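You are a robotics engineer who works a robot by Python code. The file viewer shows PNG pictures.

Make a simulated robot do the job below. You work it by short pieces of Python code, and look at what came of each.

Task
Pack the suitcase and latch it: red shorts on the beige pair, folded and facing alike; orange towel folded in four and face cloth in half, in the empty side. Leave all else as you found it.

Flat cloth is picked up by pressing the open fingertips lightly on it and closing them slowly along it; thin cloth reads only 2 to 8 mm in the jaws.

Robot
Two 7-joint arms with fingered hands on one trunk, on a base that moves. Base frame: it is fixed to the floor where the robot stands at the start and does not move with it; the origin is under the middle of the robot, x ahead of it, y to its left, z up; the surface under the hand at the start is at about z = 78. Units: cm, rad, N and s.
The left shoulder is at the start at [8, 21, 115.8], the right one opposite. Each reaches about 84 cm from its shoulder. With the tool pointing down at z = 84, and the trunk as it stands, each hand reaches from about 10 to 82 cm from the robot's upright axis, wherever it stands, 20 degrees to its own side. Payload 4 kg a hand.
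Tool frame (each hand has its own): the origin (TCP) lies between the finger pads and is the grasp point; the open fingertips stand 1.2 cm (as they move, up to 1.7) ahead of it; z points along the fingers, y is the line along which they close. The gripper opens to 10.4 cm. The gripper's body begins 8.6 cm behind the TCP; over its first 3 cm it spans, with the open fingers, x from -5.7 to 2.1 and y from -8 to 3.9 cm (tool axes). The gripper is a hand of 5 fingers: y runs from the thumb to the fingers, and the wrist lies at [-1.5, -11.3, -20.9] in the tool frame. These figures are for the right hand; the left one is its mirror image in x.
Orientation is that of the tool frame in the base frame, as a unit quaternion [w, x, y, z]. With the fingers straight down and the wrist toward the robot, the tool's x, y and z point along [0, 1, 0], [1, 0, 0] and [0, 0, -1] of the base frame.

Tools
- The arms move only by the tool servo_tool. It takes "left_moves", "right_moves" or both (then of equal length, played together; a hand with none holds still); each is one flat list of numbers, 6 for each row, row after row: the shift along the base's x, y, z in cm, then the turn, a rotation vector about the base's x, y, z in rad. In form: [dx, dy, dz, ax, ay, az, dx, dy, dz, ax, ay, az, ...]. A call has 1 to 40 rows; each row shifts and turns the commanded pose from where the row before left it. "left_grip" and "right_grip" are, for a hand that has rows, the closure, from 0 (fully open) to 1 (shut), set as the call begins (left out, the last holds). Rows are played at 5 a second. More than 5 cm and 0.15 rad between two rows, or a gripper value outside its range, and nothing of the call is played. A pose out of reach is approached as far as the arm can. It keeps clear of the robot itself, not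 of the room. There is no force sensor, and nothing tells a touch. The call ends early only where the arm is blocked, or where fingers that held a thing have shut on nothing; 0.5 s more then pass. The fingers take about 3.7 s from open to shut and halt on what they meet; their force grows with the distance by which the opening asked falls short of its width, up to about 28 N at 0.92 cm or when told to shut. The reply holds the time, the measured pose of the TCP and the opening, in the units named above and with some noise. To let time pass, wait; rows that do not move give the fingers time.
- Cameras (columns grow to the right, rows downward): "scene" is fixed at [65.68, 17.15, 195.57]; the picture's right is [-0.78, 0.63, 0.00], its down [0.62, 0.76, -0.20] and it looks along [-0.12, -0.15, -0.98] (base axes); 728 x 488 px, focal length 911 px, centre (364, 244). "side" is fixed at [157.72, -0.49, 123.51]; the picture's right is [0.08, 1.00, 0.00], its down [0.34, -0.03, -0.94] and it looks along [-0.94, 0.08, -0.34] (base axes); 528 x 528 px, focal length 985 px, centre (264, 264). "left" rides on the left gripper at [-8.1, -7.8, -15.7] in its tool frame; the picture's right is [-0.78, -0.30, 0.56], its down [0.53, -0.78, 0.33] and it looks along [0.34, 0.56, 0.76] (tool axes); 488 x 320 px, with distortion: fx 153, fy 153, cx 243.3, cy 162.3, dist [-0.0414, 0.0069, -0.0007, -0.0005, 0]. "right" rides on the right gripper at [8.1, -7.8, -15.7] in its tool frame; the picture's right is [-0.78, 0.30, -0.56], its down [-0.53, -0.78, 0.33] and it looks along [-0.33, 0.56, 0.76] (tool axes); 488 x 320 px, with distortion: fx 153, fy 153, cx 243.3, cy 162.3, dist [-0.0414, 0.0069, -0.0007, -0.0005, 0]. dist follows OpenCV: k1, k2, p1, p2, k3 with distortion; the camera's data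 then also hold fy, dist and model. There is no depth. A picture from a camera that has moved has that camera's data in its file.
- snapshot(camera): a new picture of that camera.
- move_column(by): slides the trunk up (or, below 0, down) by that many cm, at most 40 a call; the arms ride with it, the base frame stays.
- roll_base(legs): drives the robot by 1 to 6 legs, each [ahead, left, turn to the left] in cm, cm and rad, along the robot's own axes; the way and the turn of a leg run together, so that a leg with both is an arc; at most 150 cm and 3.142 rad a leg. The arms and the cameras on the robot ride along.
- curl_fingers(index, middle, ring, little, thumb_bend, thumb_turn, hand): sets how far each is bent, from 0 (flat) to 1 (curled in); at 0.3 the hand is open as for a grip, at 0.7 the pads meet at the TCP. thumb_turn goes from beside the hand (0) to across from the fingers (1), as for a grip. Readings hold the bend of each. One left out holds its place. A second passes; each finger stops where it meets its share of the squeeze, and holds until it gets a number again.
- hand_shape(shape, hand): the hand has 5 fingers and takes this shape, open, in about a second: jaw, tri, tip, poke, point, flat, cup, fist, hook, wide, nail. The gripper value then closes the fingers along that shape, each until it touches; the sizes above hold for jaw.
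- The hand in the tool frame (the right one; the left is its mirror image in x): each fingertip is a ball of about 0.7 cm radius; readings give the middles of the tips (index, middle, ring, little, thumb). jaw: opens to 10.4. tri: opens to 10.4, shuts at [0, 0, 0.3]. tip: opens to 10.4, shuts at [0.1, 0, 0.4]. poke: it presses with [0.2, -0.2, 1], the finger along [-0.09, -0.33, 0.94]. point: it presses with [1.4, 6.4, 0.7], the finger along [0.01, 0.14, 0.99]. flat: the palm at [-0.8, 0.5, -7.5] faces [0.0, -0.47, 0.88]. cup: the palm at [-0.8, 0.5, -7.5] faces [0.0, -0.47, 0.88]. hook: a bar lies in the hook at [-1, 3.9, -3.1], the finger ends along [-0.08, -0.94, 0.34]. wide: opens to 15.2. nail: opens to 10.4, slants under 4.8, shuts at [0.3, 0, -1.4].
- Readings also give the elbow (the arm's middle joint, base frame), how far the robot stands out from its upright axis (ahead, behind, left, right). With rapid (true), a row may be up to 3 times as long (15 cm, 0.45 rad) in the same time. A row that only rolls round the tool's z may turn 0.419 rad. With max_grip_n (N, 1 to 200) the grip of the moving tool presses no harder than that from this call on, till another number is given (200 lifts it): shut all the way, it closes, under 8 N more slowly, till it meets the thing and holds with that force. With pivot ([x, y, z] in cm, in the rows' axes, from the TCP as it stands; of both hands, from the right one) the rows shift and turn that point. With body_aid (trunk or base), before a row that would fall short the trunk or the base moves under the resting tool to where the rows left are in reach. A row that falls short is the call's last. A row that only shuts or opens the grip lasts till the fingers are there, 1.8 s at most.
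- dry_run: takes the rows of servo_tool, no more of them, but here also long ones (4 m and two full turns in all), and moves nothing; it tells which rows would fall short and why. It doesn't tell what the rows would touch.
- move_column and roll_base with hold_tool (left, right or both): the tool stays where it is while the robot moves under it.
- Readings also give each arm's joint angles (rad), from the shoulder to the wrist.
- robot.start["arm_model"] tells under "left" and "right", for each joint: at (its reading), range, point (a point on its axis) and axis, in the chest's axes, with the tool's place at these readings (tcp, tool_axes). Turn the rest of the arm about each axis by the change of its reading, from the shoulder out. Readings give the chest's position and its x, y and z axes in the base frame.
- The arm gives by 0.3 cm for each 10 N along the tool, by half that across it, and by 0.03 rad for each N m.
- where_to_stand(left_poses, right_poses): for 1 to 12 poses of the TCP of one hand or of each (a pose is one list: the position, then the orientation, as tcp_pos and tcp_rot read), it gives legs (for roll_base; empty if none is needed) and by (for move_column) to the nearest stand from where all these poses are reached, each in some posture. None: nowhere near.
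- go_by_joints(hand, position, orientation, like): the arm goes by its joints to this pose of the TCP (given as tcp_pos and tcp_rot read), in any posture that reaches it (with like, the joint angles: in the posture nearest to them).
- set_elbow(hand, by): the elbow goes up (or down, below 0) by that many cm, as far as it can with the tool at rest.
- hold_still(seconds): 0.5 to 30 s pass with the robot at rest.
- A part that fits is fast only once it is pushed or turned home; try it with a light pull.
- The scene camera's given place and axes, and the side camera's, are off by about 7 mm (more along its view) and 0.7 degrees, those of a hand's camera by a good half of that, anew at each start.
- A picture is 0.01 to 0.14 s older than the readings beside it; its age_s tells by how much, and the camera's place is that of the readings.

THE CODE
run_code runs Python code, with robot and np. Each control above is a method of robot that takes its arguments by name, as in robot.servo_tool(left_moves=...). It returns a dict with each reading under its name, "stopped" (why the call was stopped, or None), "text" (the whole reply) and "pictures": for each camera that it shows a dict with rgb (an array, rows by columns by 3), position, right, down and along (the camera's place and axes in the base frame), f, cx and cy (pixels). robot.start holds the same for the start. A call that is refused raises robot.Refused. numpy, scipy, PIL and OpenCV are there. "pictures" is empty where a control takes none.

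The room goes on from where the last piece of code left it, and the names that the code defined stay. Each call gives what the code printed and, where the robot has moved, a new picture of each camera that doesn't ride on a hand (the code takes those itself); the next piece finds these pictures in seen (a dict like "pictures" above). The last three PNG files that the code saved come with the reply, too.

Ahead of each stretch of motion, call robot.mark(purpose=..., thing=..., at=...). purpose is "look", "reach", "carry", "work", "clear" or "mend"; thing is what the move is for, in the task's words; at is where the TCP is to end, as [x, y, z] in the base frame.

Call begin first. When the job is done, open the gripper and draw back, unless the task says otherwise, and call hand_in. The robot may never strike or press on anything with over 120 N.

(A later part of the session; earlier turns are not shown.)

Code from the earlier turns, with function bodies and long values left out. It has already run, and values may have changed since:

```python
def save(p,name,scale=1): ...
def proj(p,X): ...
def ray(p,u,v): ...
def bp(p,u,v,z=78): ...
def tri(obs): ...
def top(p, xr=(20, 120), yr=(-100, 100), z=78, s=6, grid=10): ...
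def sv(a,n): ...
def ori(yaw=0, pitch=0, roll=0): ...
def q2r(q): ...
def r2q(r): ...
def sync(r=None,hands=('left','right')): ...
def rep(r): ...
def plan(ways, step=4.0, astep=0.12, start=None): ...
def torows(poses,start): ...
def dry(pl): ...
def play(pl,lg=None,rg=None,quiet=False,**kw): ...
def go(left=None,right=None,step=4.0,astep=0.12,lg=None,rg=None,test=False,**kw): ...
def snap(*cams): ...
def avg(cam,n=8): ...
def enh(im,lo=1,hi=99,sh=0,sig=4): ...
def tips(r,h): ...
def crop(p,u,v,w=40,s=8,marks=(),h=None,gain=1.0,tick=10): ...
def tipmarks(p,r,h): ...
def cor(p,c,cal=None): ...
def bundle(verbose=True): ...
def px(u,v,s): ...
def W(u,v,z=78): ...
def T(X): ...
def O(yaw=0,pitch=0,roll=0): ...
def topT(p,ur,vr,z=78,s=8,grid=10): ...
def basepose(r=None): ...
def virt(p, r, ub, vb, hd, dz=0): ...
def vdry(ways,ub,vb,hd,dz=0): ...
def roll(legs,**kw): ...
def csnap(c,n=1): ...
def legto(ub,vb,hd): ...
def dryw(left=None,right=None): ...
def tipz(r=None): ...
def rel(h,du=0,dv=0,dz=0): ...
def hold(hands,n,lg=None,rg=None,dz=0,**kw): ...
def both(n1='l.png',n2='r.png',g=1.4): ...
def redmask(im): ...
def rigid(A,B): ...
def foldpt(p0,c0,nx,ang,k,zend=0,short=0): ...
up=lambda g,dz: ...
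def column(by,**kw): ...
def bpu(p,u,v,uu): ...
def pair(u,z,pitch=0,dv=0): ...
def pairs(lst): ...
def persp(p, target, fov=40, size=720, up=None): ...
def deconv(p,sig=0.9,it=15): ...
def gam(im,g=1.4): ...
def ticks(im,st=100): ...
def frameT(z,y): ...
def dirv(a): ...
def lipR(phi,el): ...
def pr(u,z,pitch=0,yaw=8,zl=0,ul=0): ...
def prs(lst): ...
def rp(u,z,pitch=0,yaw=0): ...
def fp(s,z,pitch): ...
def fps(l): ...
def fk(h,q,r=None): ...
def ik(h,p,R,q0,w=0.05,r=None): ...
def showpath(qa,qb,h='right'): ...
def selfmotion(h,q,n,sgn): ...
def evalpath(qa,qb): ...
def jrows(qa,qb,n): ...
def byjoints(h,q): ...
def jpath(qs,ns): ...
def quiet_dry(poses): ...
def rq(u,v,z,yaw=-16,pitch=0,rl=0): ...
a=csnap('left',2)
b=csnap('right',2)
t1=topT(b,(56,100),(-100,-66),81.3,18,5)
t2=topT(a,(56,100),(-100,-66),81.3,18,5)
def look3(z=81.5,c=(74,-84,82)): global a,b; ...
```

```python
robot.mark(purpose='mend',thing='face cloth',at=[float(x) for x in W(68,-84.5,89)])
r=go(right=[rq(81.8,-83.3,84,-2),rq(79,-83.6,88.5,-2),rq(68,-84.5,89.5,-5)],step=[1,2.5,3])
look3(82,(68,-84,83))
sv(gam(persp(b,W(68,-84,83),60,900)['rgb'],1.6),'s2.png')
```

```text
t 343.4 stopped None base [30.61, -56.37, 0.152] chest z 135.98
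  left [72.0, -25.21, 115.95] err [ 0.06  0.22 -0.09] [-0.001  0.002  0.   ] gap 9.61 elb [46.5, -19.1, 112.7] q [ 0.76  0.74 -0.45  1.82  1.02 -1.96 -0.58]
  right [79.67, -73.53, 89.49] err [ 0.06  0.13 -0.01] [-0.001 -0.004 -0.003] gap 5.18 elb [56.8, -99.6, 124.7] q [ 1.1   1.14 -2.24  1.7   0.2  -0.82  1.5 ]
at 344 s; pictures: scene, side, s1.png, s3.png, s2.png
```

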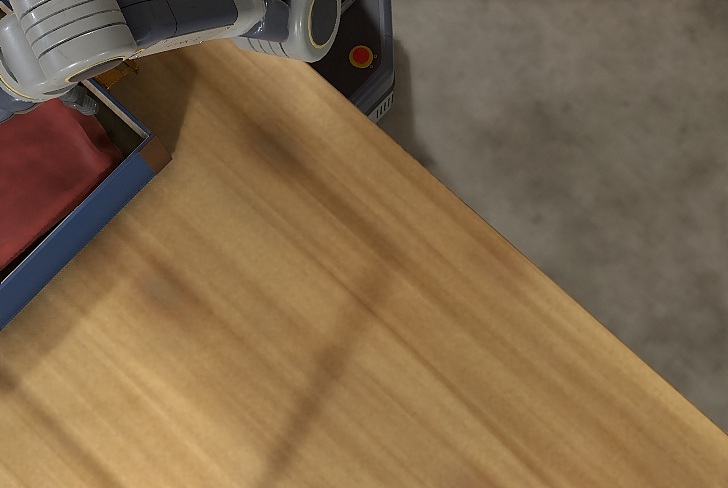

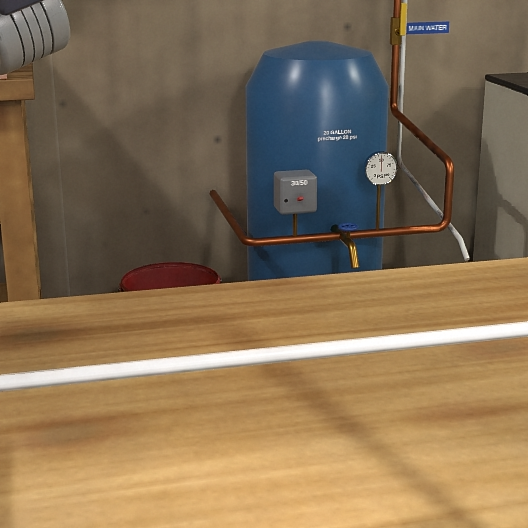

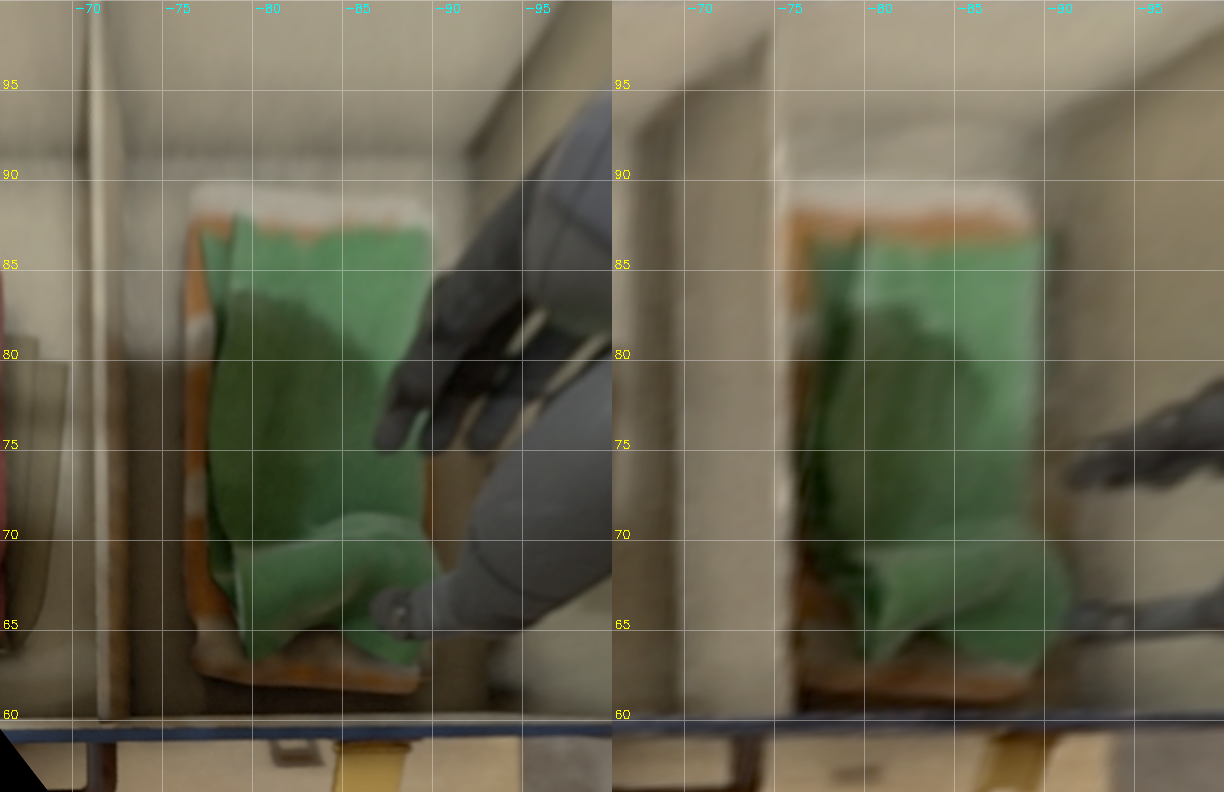

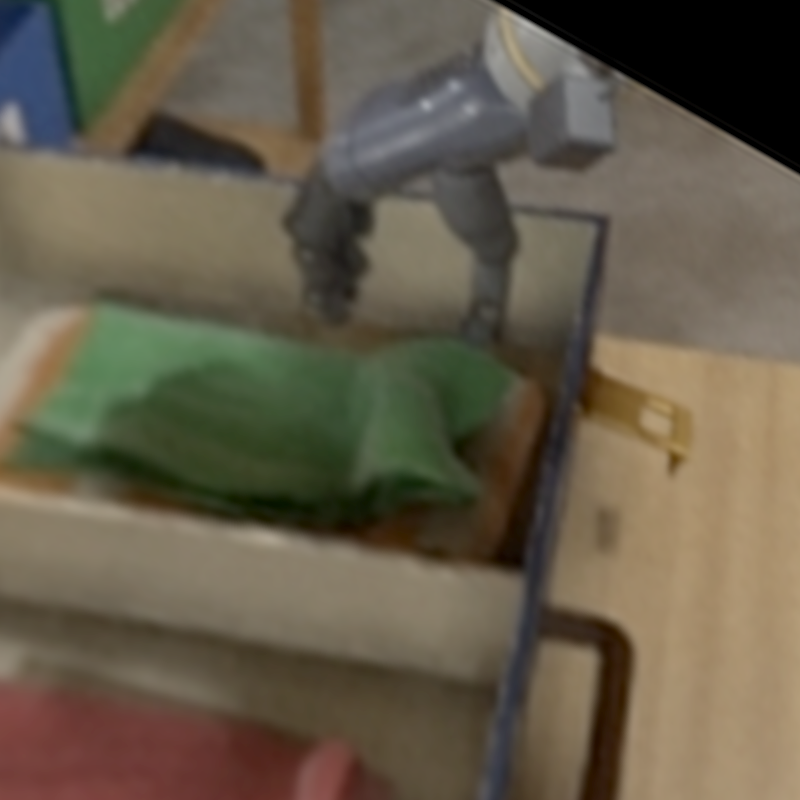

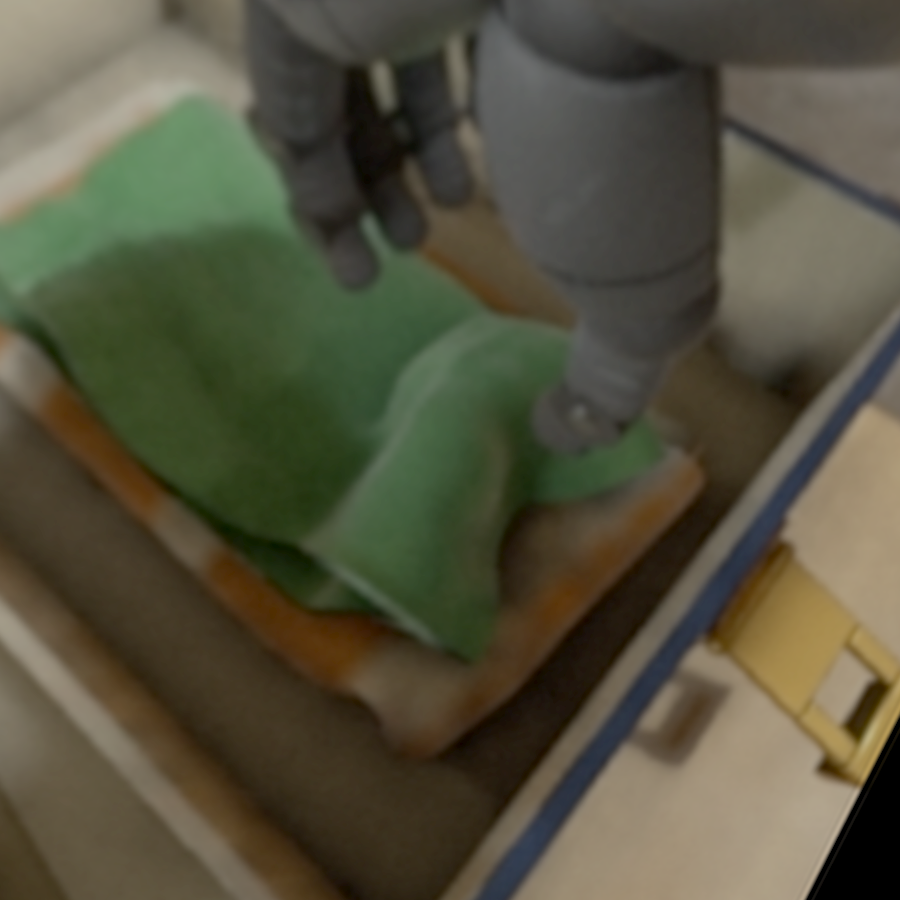

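```python
robot.mark(purpose='mend',thing='face cloth',at=[float(x) for x in W(71.5,-84.4,88.3)])
r=go(right=[rq(68.7,-84.5,86,-6),rq(68.7,-84.5,83.6,-6)],step=[1.5,1],rg=0.42,quiet=True)
r=go(right=[rq(69.2,-84.5,83.6,-6)],step=0.042,rg=1)
print(r['right_finger_gap'])
r=go(right=[rq(70,-84.5,85.8,-5),rq(71.5,-84.4,88.3,-4)],step=1)
look3(82,(69,-84,85))
sv(gam(persp(b,W(70,-84,85),65,900)['rgb'],1.6),'s2.png')
```

```text
t 350.8 stopped None base [30.61, -56.37, 0.152] chest z 135.92
  left [71.96, -25.22, 115.98] err [ 0.02  0.21 -0.06] [-0.001  0.002  0.   ] gap 9.61 elb [46.5, -19.1, 112.7] q [ 0.76  0.74 -0.45  1.82  1.02 -1.96 -0.58]
  right [80.77, -73.36, 83.63] err [-0.03  0.12  0.03] [ 0.    -0.003  0.001] gap 0.0 elb [56.9, -97.4, 120.9] q [ 1.04  1.   -2.25  1.48  0.1  -0.73  1.53]
0.0
t 352.5 stopped None base [30.61, -56.37, 0.152] chest z 135.91
  left [71.97, -25.21, 115.97] err [ 0.03  0.22 -0.07] [-0.001  0.002  0.   ] gap 9.61 elb [46.5, -19.0, 112.7] q [ 0.76  0.74 -0.45  1.82  1.02 -1.96 -0.58]
  right [83.12, -72.84, 88.29] err [ 0.06  0.21 -0.01] [-0.     0.003  0.001] gap 0.0 elb [59.3, -97.9, 124.7] q [ 0.98  1.15 -2.19  1.55  0.29 -0.74  1.45]
at 353 s; pictures: scene, side, s1.png, s3.png, s2.png
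```

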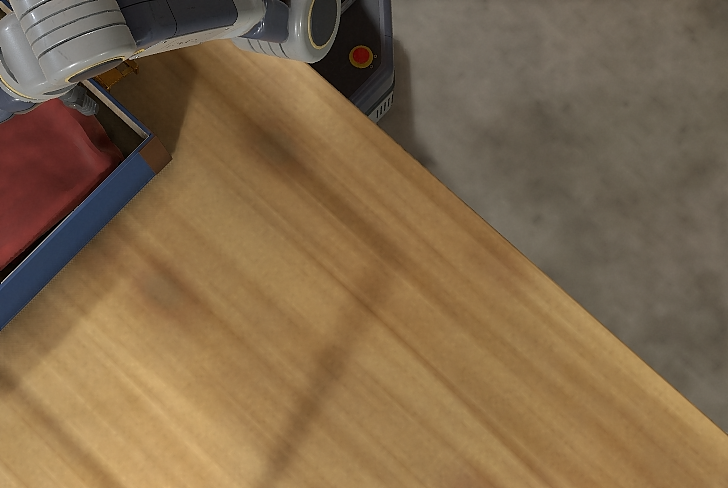

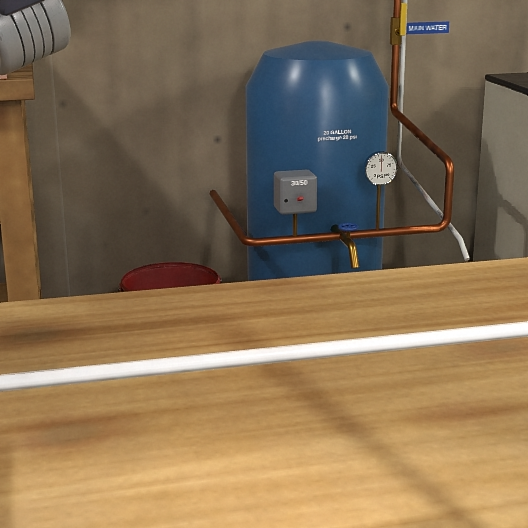

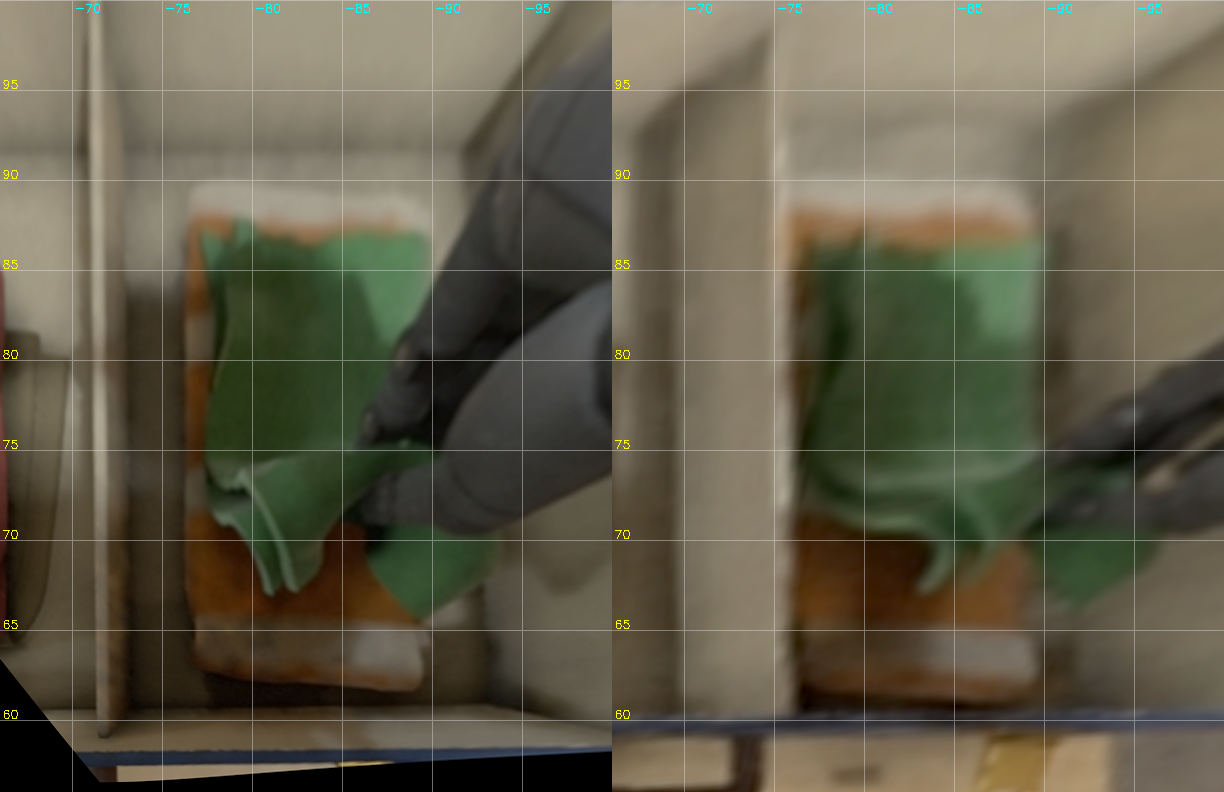

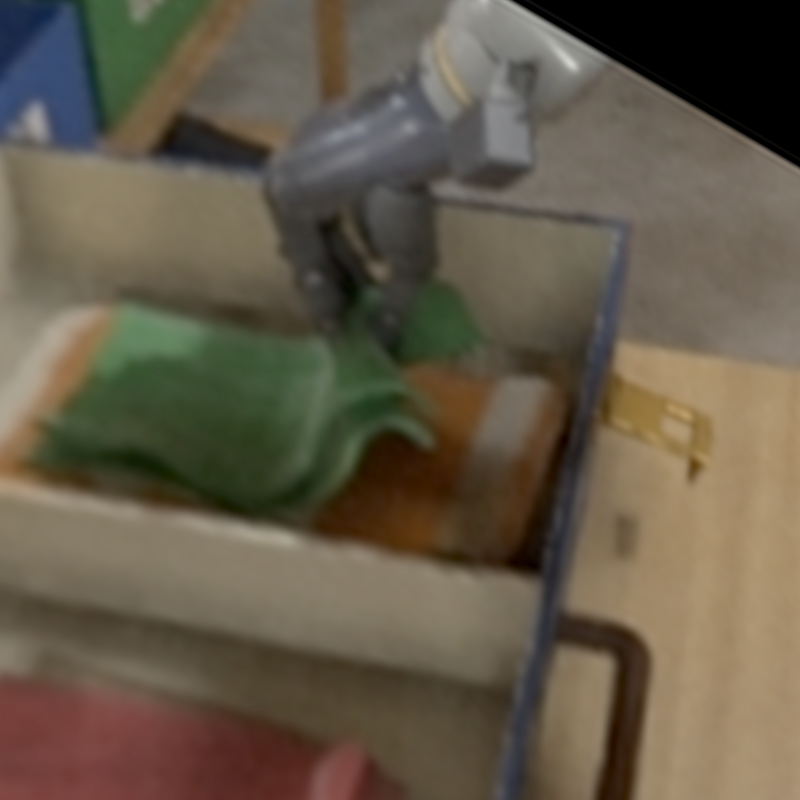

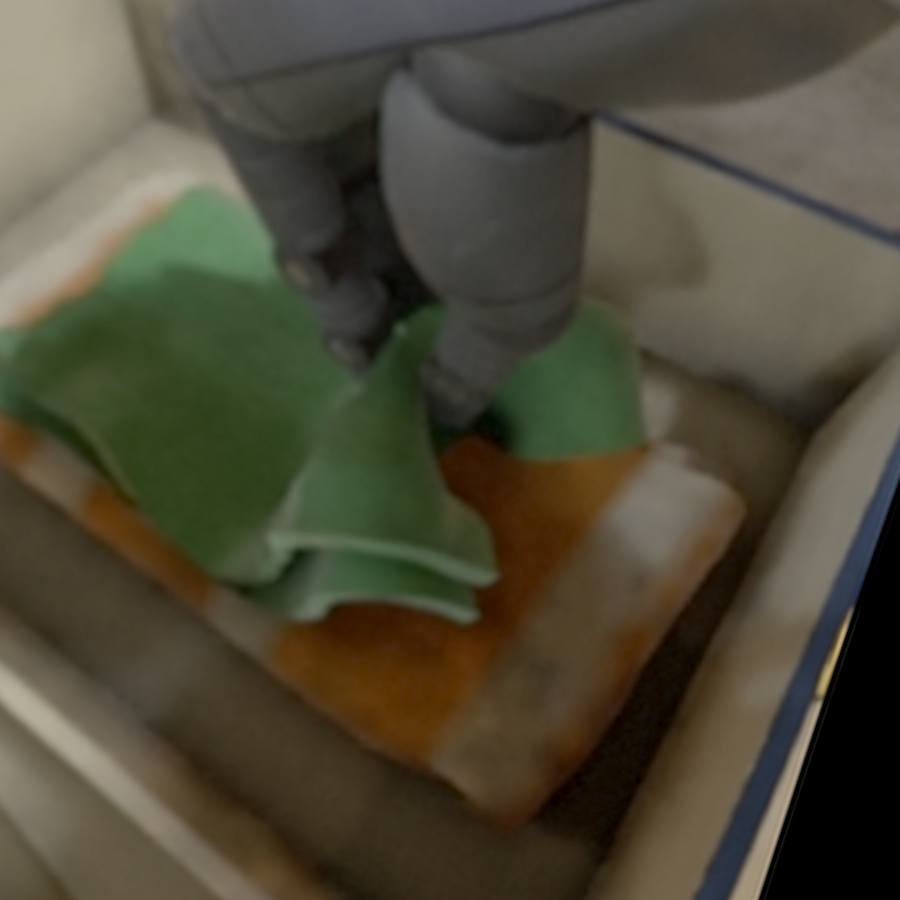

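```python
robot.mark(purpose='mend',thing='face cloth',at=[float(x) for x in W(68,-84.4,92)])
r=go(right=[rq(70.6,-84.4,89,-4),rq(68.2,-84.4,90.2,-4),rq(68,-84.4,93,-4)],step=[0.3,0.3,0.9],rg=0.1)
look3(81.7,(69,-84,83))
sv(gam(persp(b,W(72,-84,82),65,900)['rgb'],1.6),'s2.png')
```

```text
t 357.0 stopped None base [30.61, -56.37, 0.152] chest z 135.91
  left [71.95, -25.22, 115.98] err [ 0.01  0.21 -0.06] [-0.001  0.002  0.   ] gap 9.61 elb [46.5, -19.0, 112.7] q [ 0.76  0.75 -0.45  1.82  1.02 -1.96 -0.58]
  right [79.67, -73.43, 92.97] err [ 0.07  0.13 -0.03] [-0.     0.003 -0.002] gap 9.59 elb [57.3, -100.4, 127.3] q [ 1.1   1.24 -2.2   1.79  0.3  -0.85  1.45]
at 358 s; pictures: scene, side, s1.png, s3.png, s2.png
```

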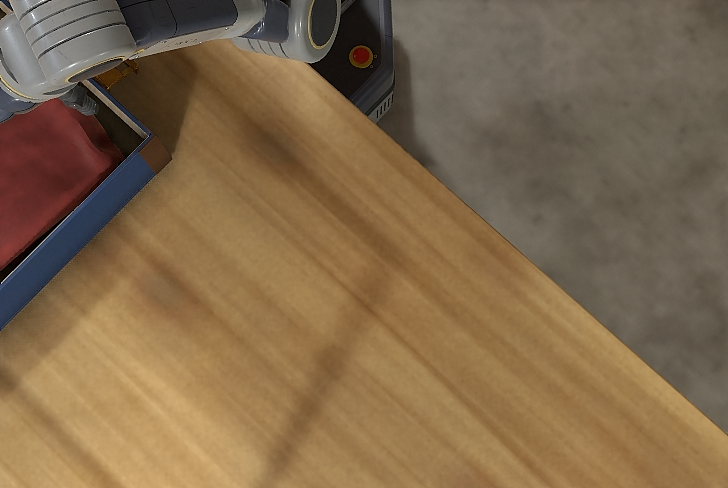

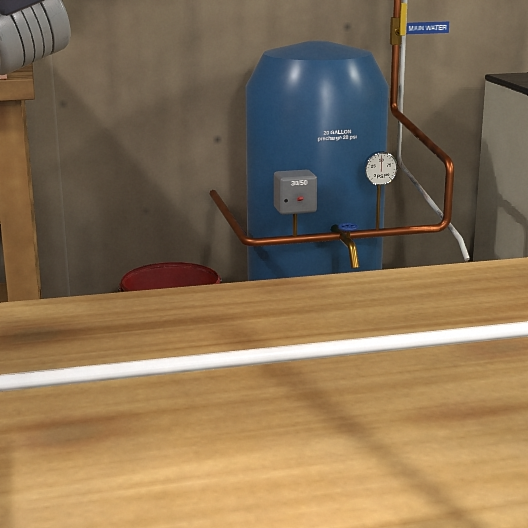

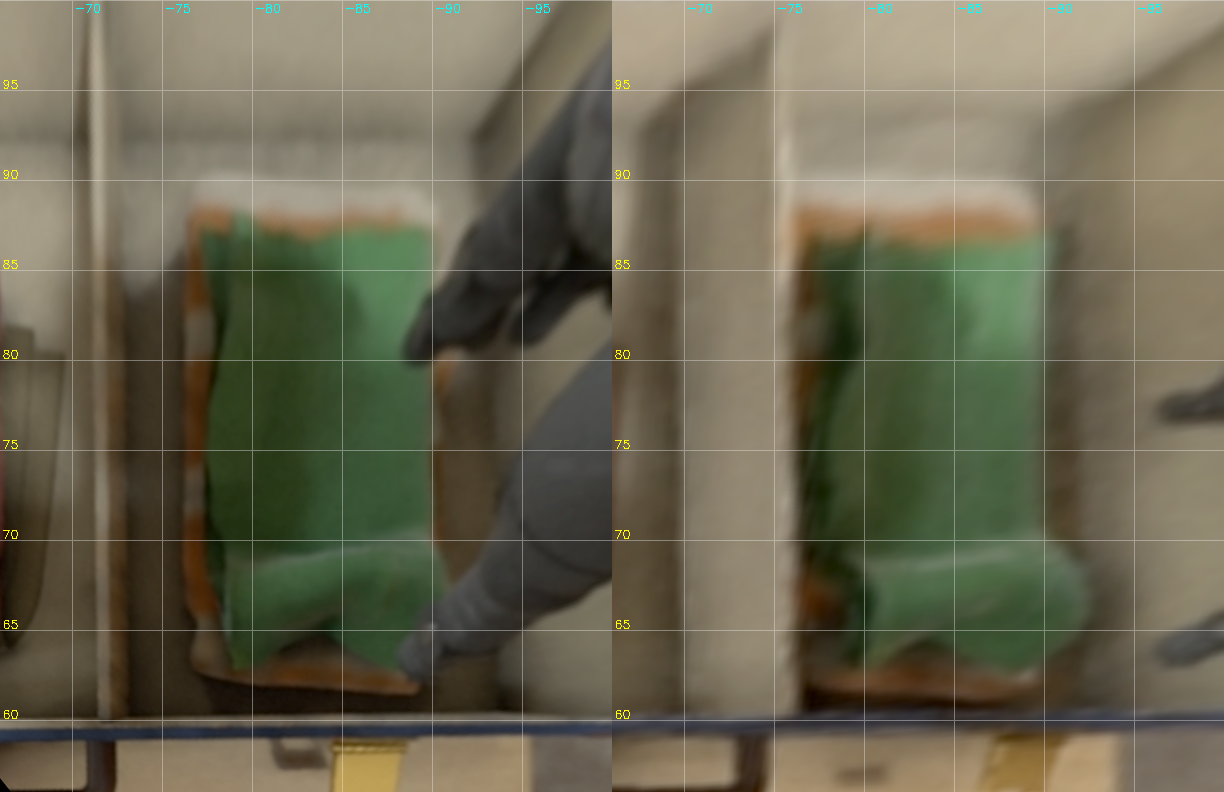

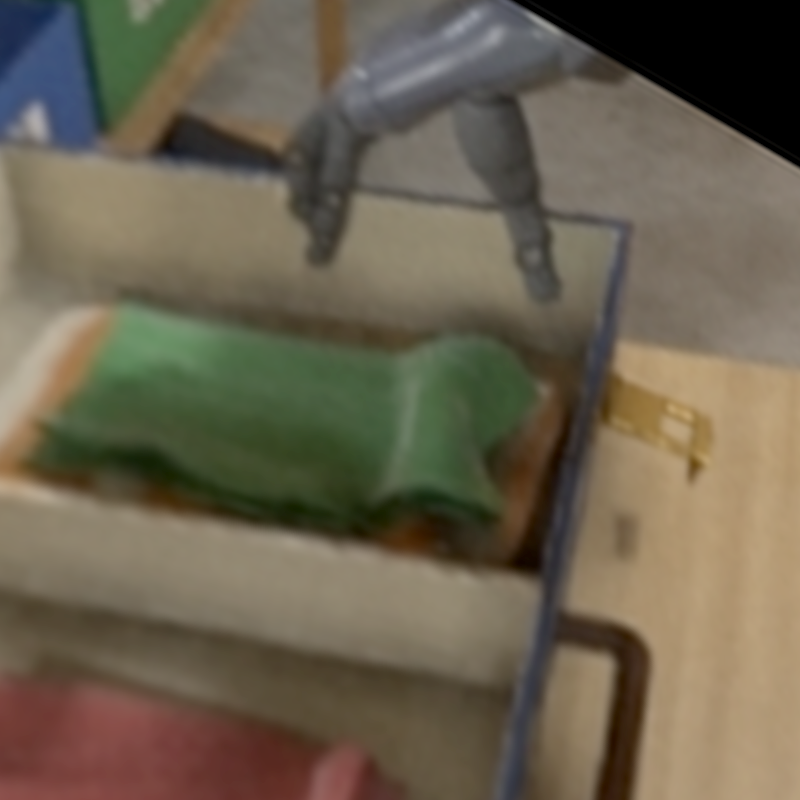

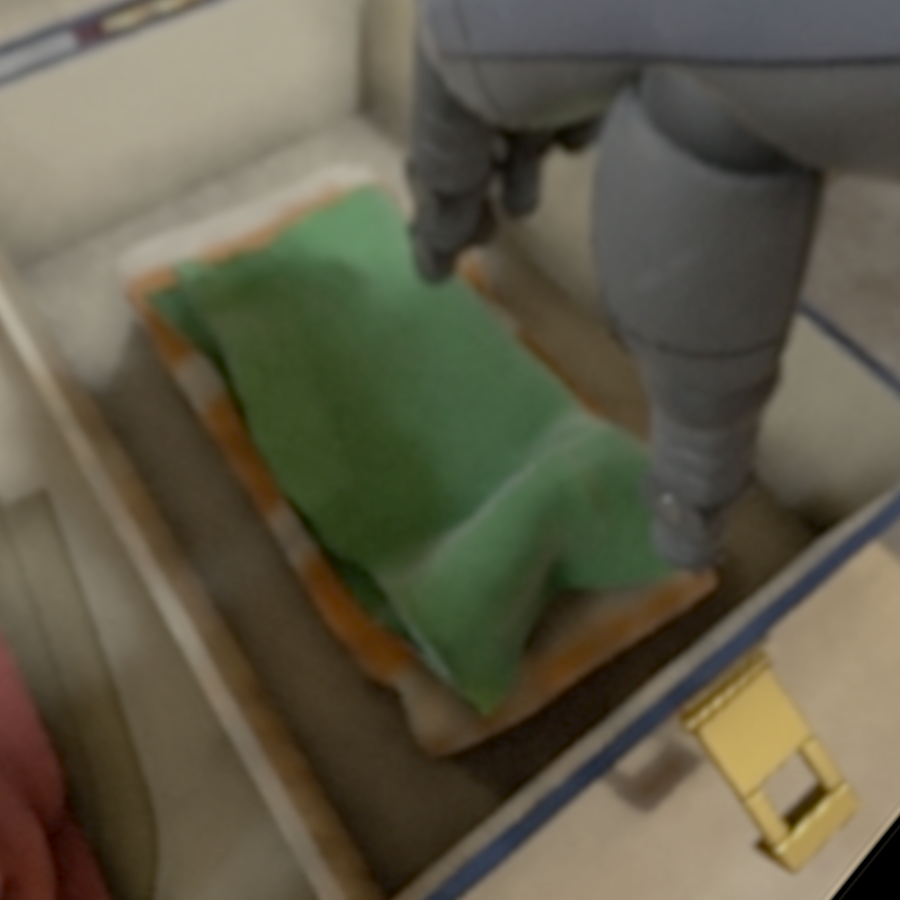

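```python
robot.mark(purpose='work',thing='face cloth',at=[float(x) for x in W(70.8,-86,82)])
r=go(right=[rq(69.2,-86,86,5),rq(69.3,-86,84.5,5),rq(69.9,-86,82.0,5)],step=[1.4,0.8,0.7],rg=0.32)
print(np.round([T(x) for x in tips(r,'right')],1))
look3(81.7,(69,-84,83))
sv(gam(persp(b,W(70,-84,82),75,900)['rgb'],1.6),'s2.png')
```

```text
t 360.3 stopped None base [30.61, -56.37, 0.152] chest z 135.99
  left [71.91, -25.23, 116.0] err [-0.03  0.2  -0.04] [-0.001  0.002  0.   ] gap 9.61 elb [46.5, -19.1, 112.7] q [ 0.76  0.74 -0.45  1.82  1.02 -1.96 -0.58]
  right [81.72, -74.69, 82.06] err [0.01 0.18 0.06] [-0.003 -0.    -0.003] gap 6.97 elb [57.1, -97.8, 121.8] q [ 1.05  1.04 -2.28  1.37  0.14 -0.48  1.37]
[[ 74.1 -84.9  81.6]
 [ 74.3 -86.6  81.7]
 [ 74.4 -88.2  82.1]
 [ 74.7 -89.7  83.4]
 [ 65.5 -86.2  81.8]]
at 361 s; pictures: scene, side, s1.png, s3.png, s2.png
```

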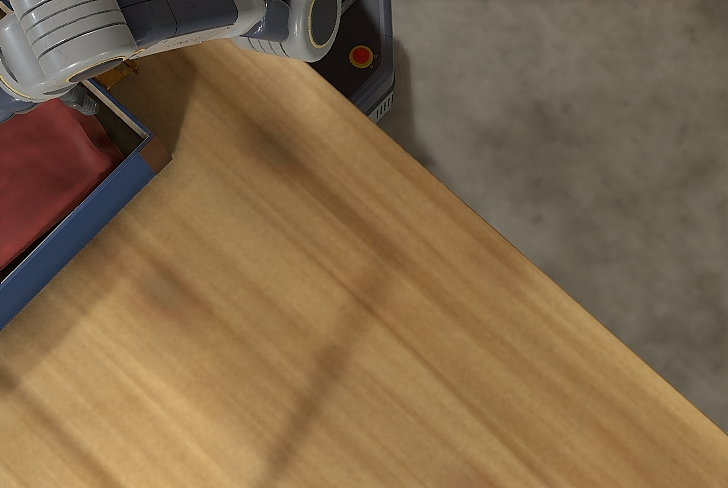

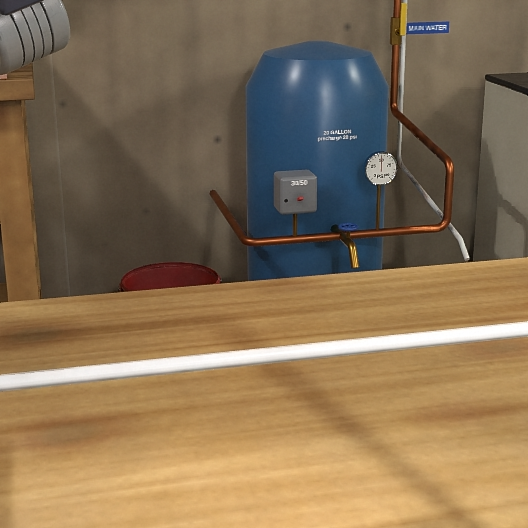

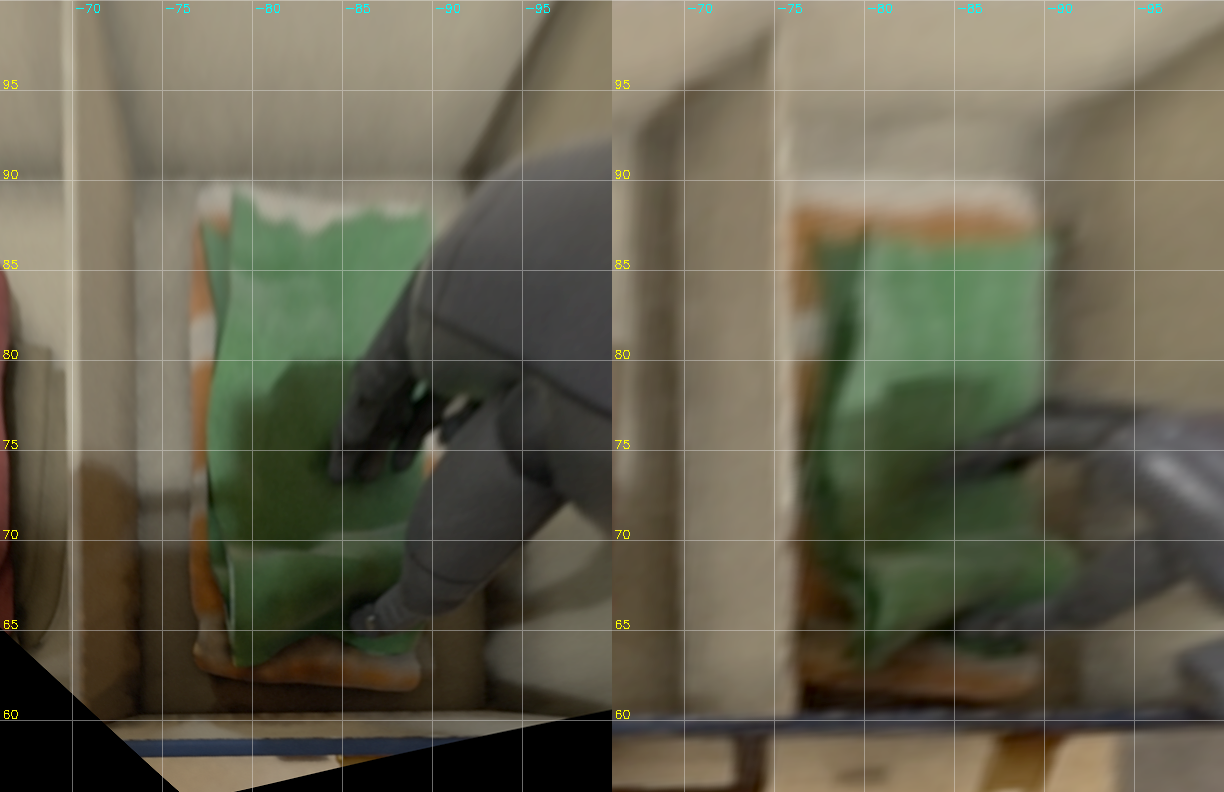

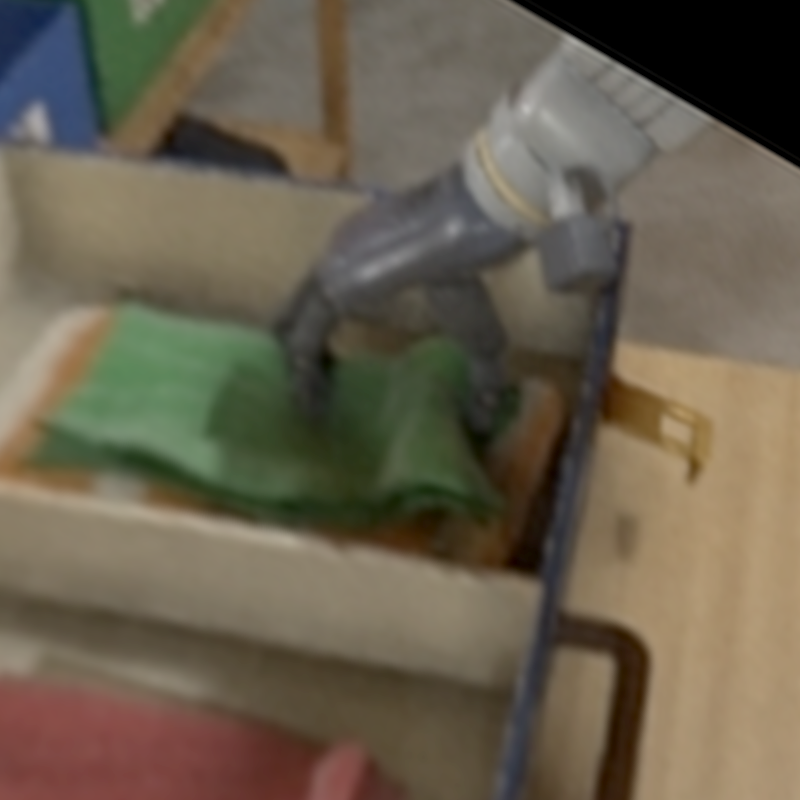

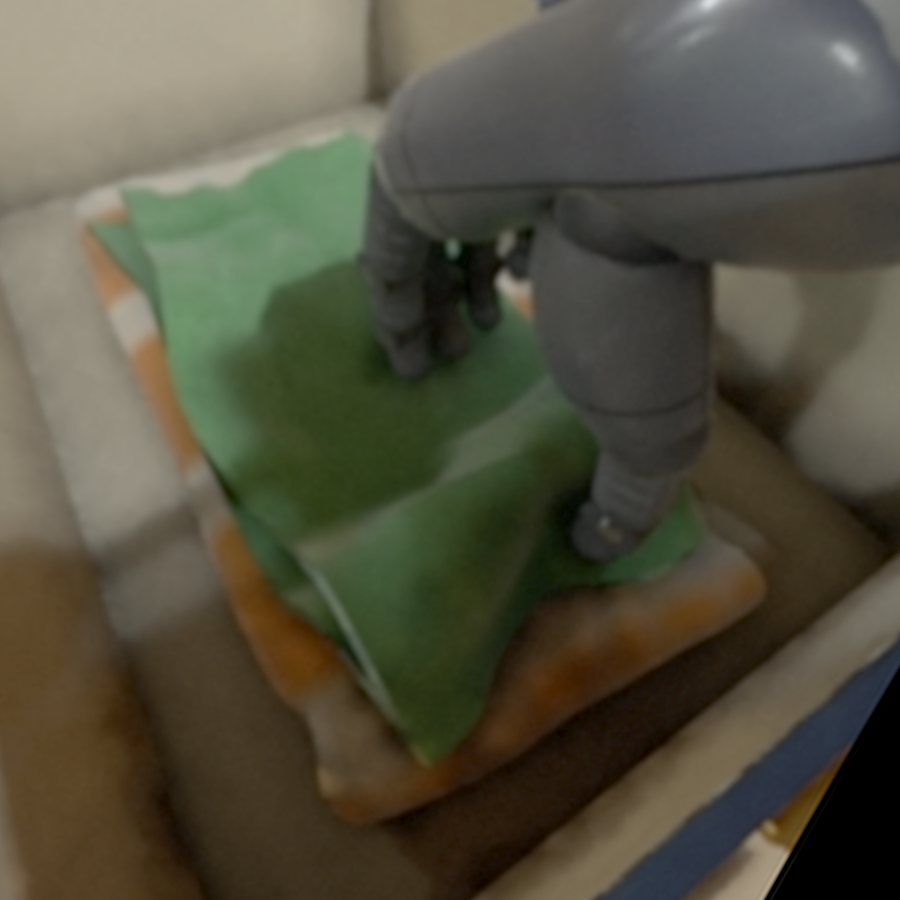

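```python
robot.mark(purpose='work',thing='face cloth',at=[float(x) for x in W(71,-86,81.9)])
r=go(right=[rq(71.0,-85.9,81.85,5),rq(71.1,-85.9,81.85,5)],step=[0.19,0.04],rg=0.0)
print(np.round([T(x) for x in tips(r,'right')],1))
look3(81.7,(69,-84,83))
sv(gam(persp(b,W(70,-84,82),75,900)['rgb'],1.6),'s2.png')
```

```text
t 363.3 stopped None base [30.61, -56.37, 0.152] chest z 135.99
  left [71.95, -25.21, 115.98] err [ 0.01  0.22 -0.06] [-0.001  0.002  0.   ] gap 9.61 elb [46.5, -19.1, 112.7] q [ 0.76  0.74 -0.45  1.82  1.02 -1.96 -0.58]
  right [83.01, -74.43, 81.88] err [0.12 0.16 0.03] [-0.001 -0.004 -0.003] gap 9.61 elb [58.3, -97.1, 122.1] q [ 1.    1.05 -2.27  1.32  0.16 -0.46  1.39]
[[ 76.9 -84.6  81.6]
 [ 77.3 -86.4  81.5]
 [ 77.5 -88.   81.9]
 [ 77.3 -89.6  83.8]
 [ 65.4 -86.2  81.8]]
at 364 s; pictures: scene, side, s1.png, s3.png, s2.png
```

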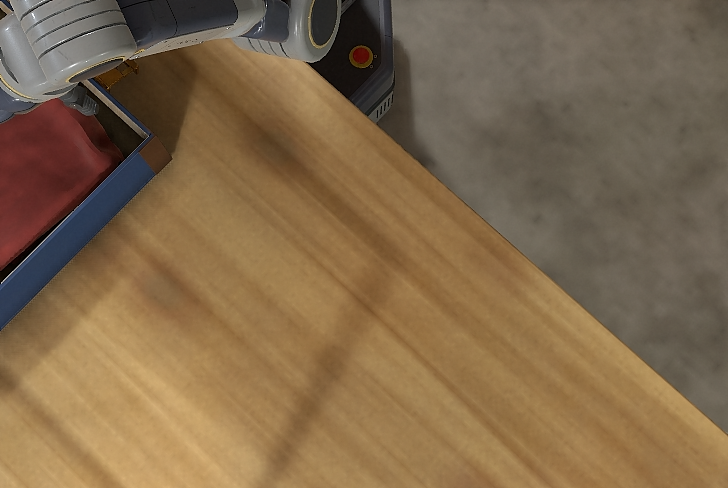

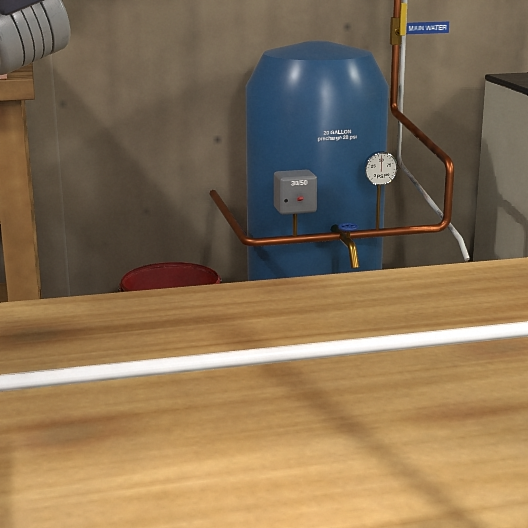

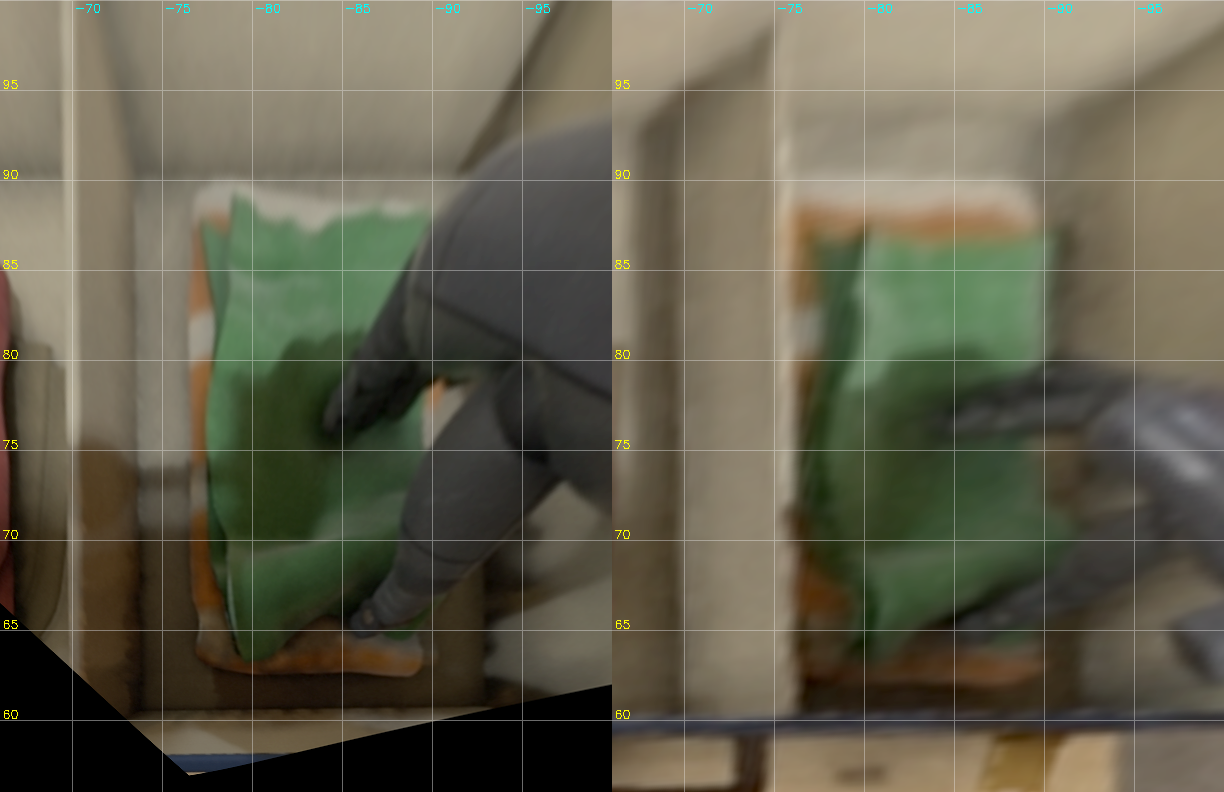

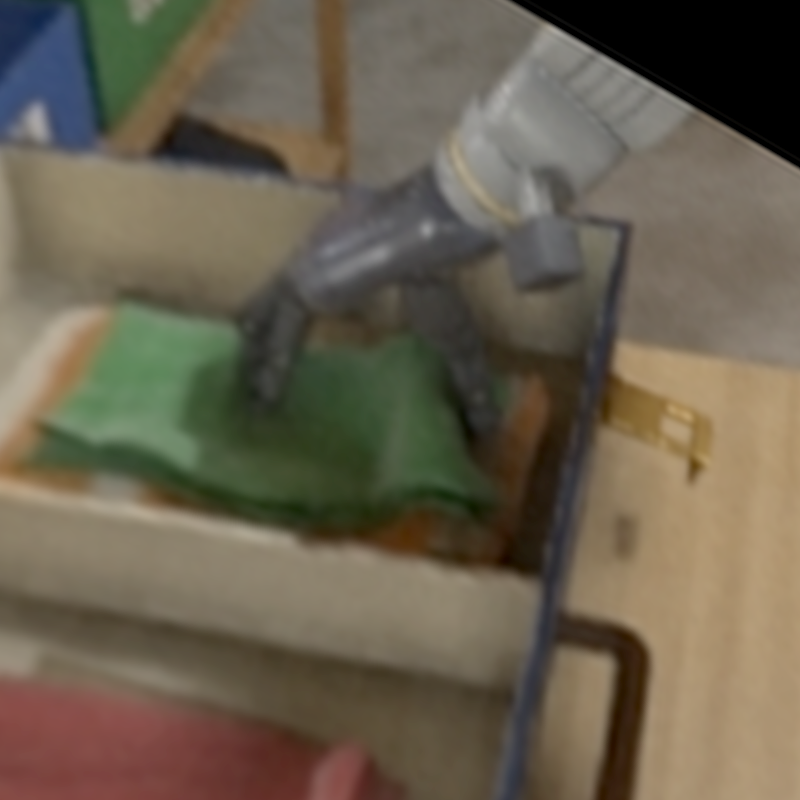

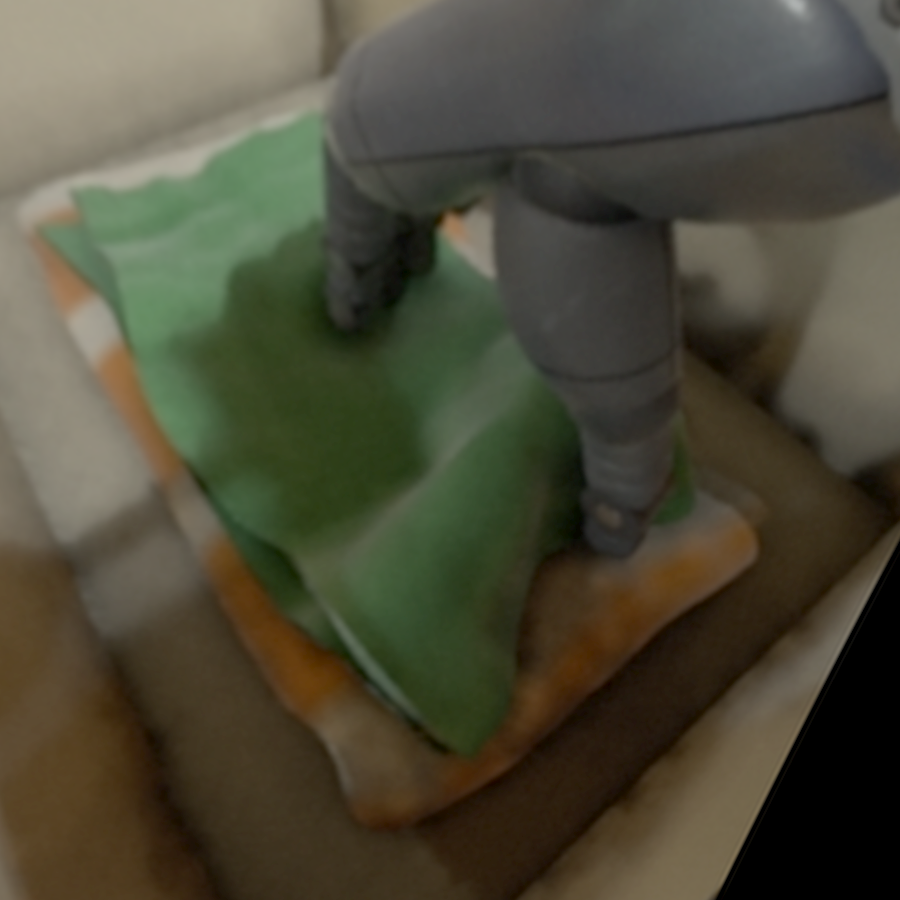

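```python
robot.mark(purpose='mend',thing='face cloth',at=[float(x) for x in W(68.5,-84.3,87)])
r=go(right=[rq(71.1,-85.9,84,5),rq(70,-85.2,86.5,0),rq(68.5,-84.3,87.3,-6)],step=[1.1,1.2,0.8])
look3(81.7,(69,-84,83))
sv(gam(persp(b,W(70,-84,82),70,900)['rgb'],1.6),'s2.png')
```

```text
t 366.1 stopped None base [30.61, -56.37, 0.152] chest z 135.87
  left [71.95, -25.22, 115.99] err [ 0.01  0.21 -0.05] [-0.001  0.002  0.   ] gap 9.61 elb [46.5, -19.0, 112.7] q [ 0.76  0.75 -0.45  1.82  1.02 -1.96 -0.58]
  right [80.16, -73.28, 87.25] err [ 0.08  0.11 -0.05] [-0.     0.003 -0.002] gap 9.61 elb [56.8, -98.7, 122.8] q [ 1.08  1.08 -2.23  1.62  0.18 -0.81  1.49]
at 367 s; pictures: scene, side, s1.png, s3.png, s2.png
```

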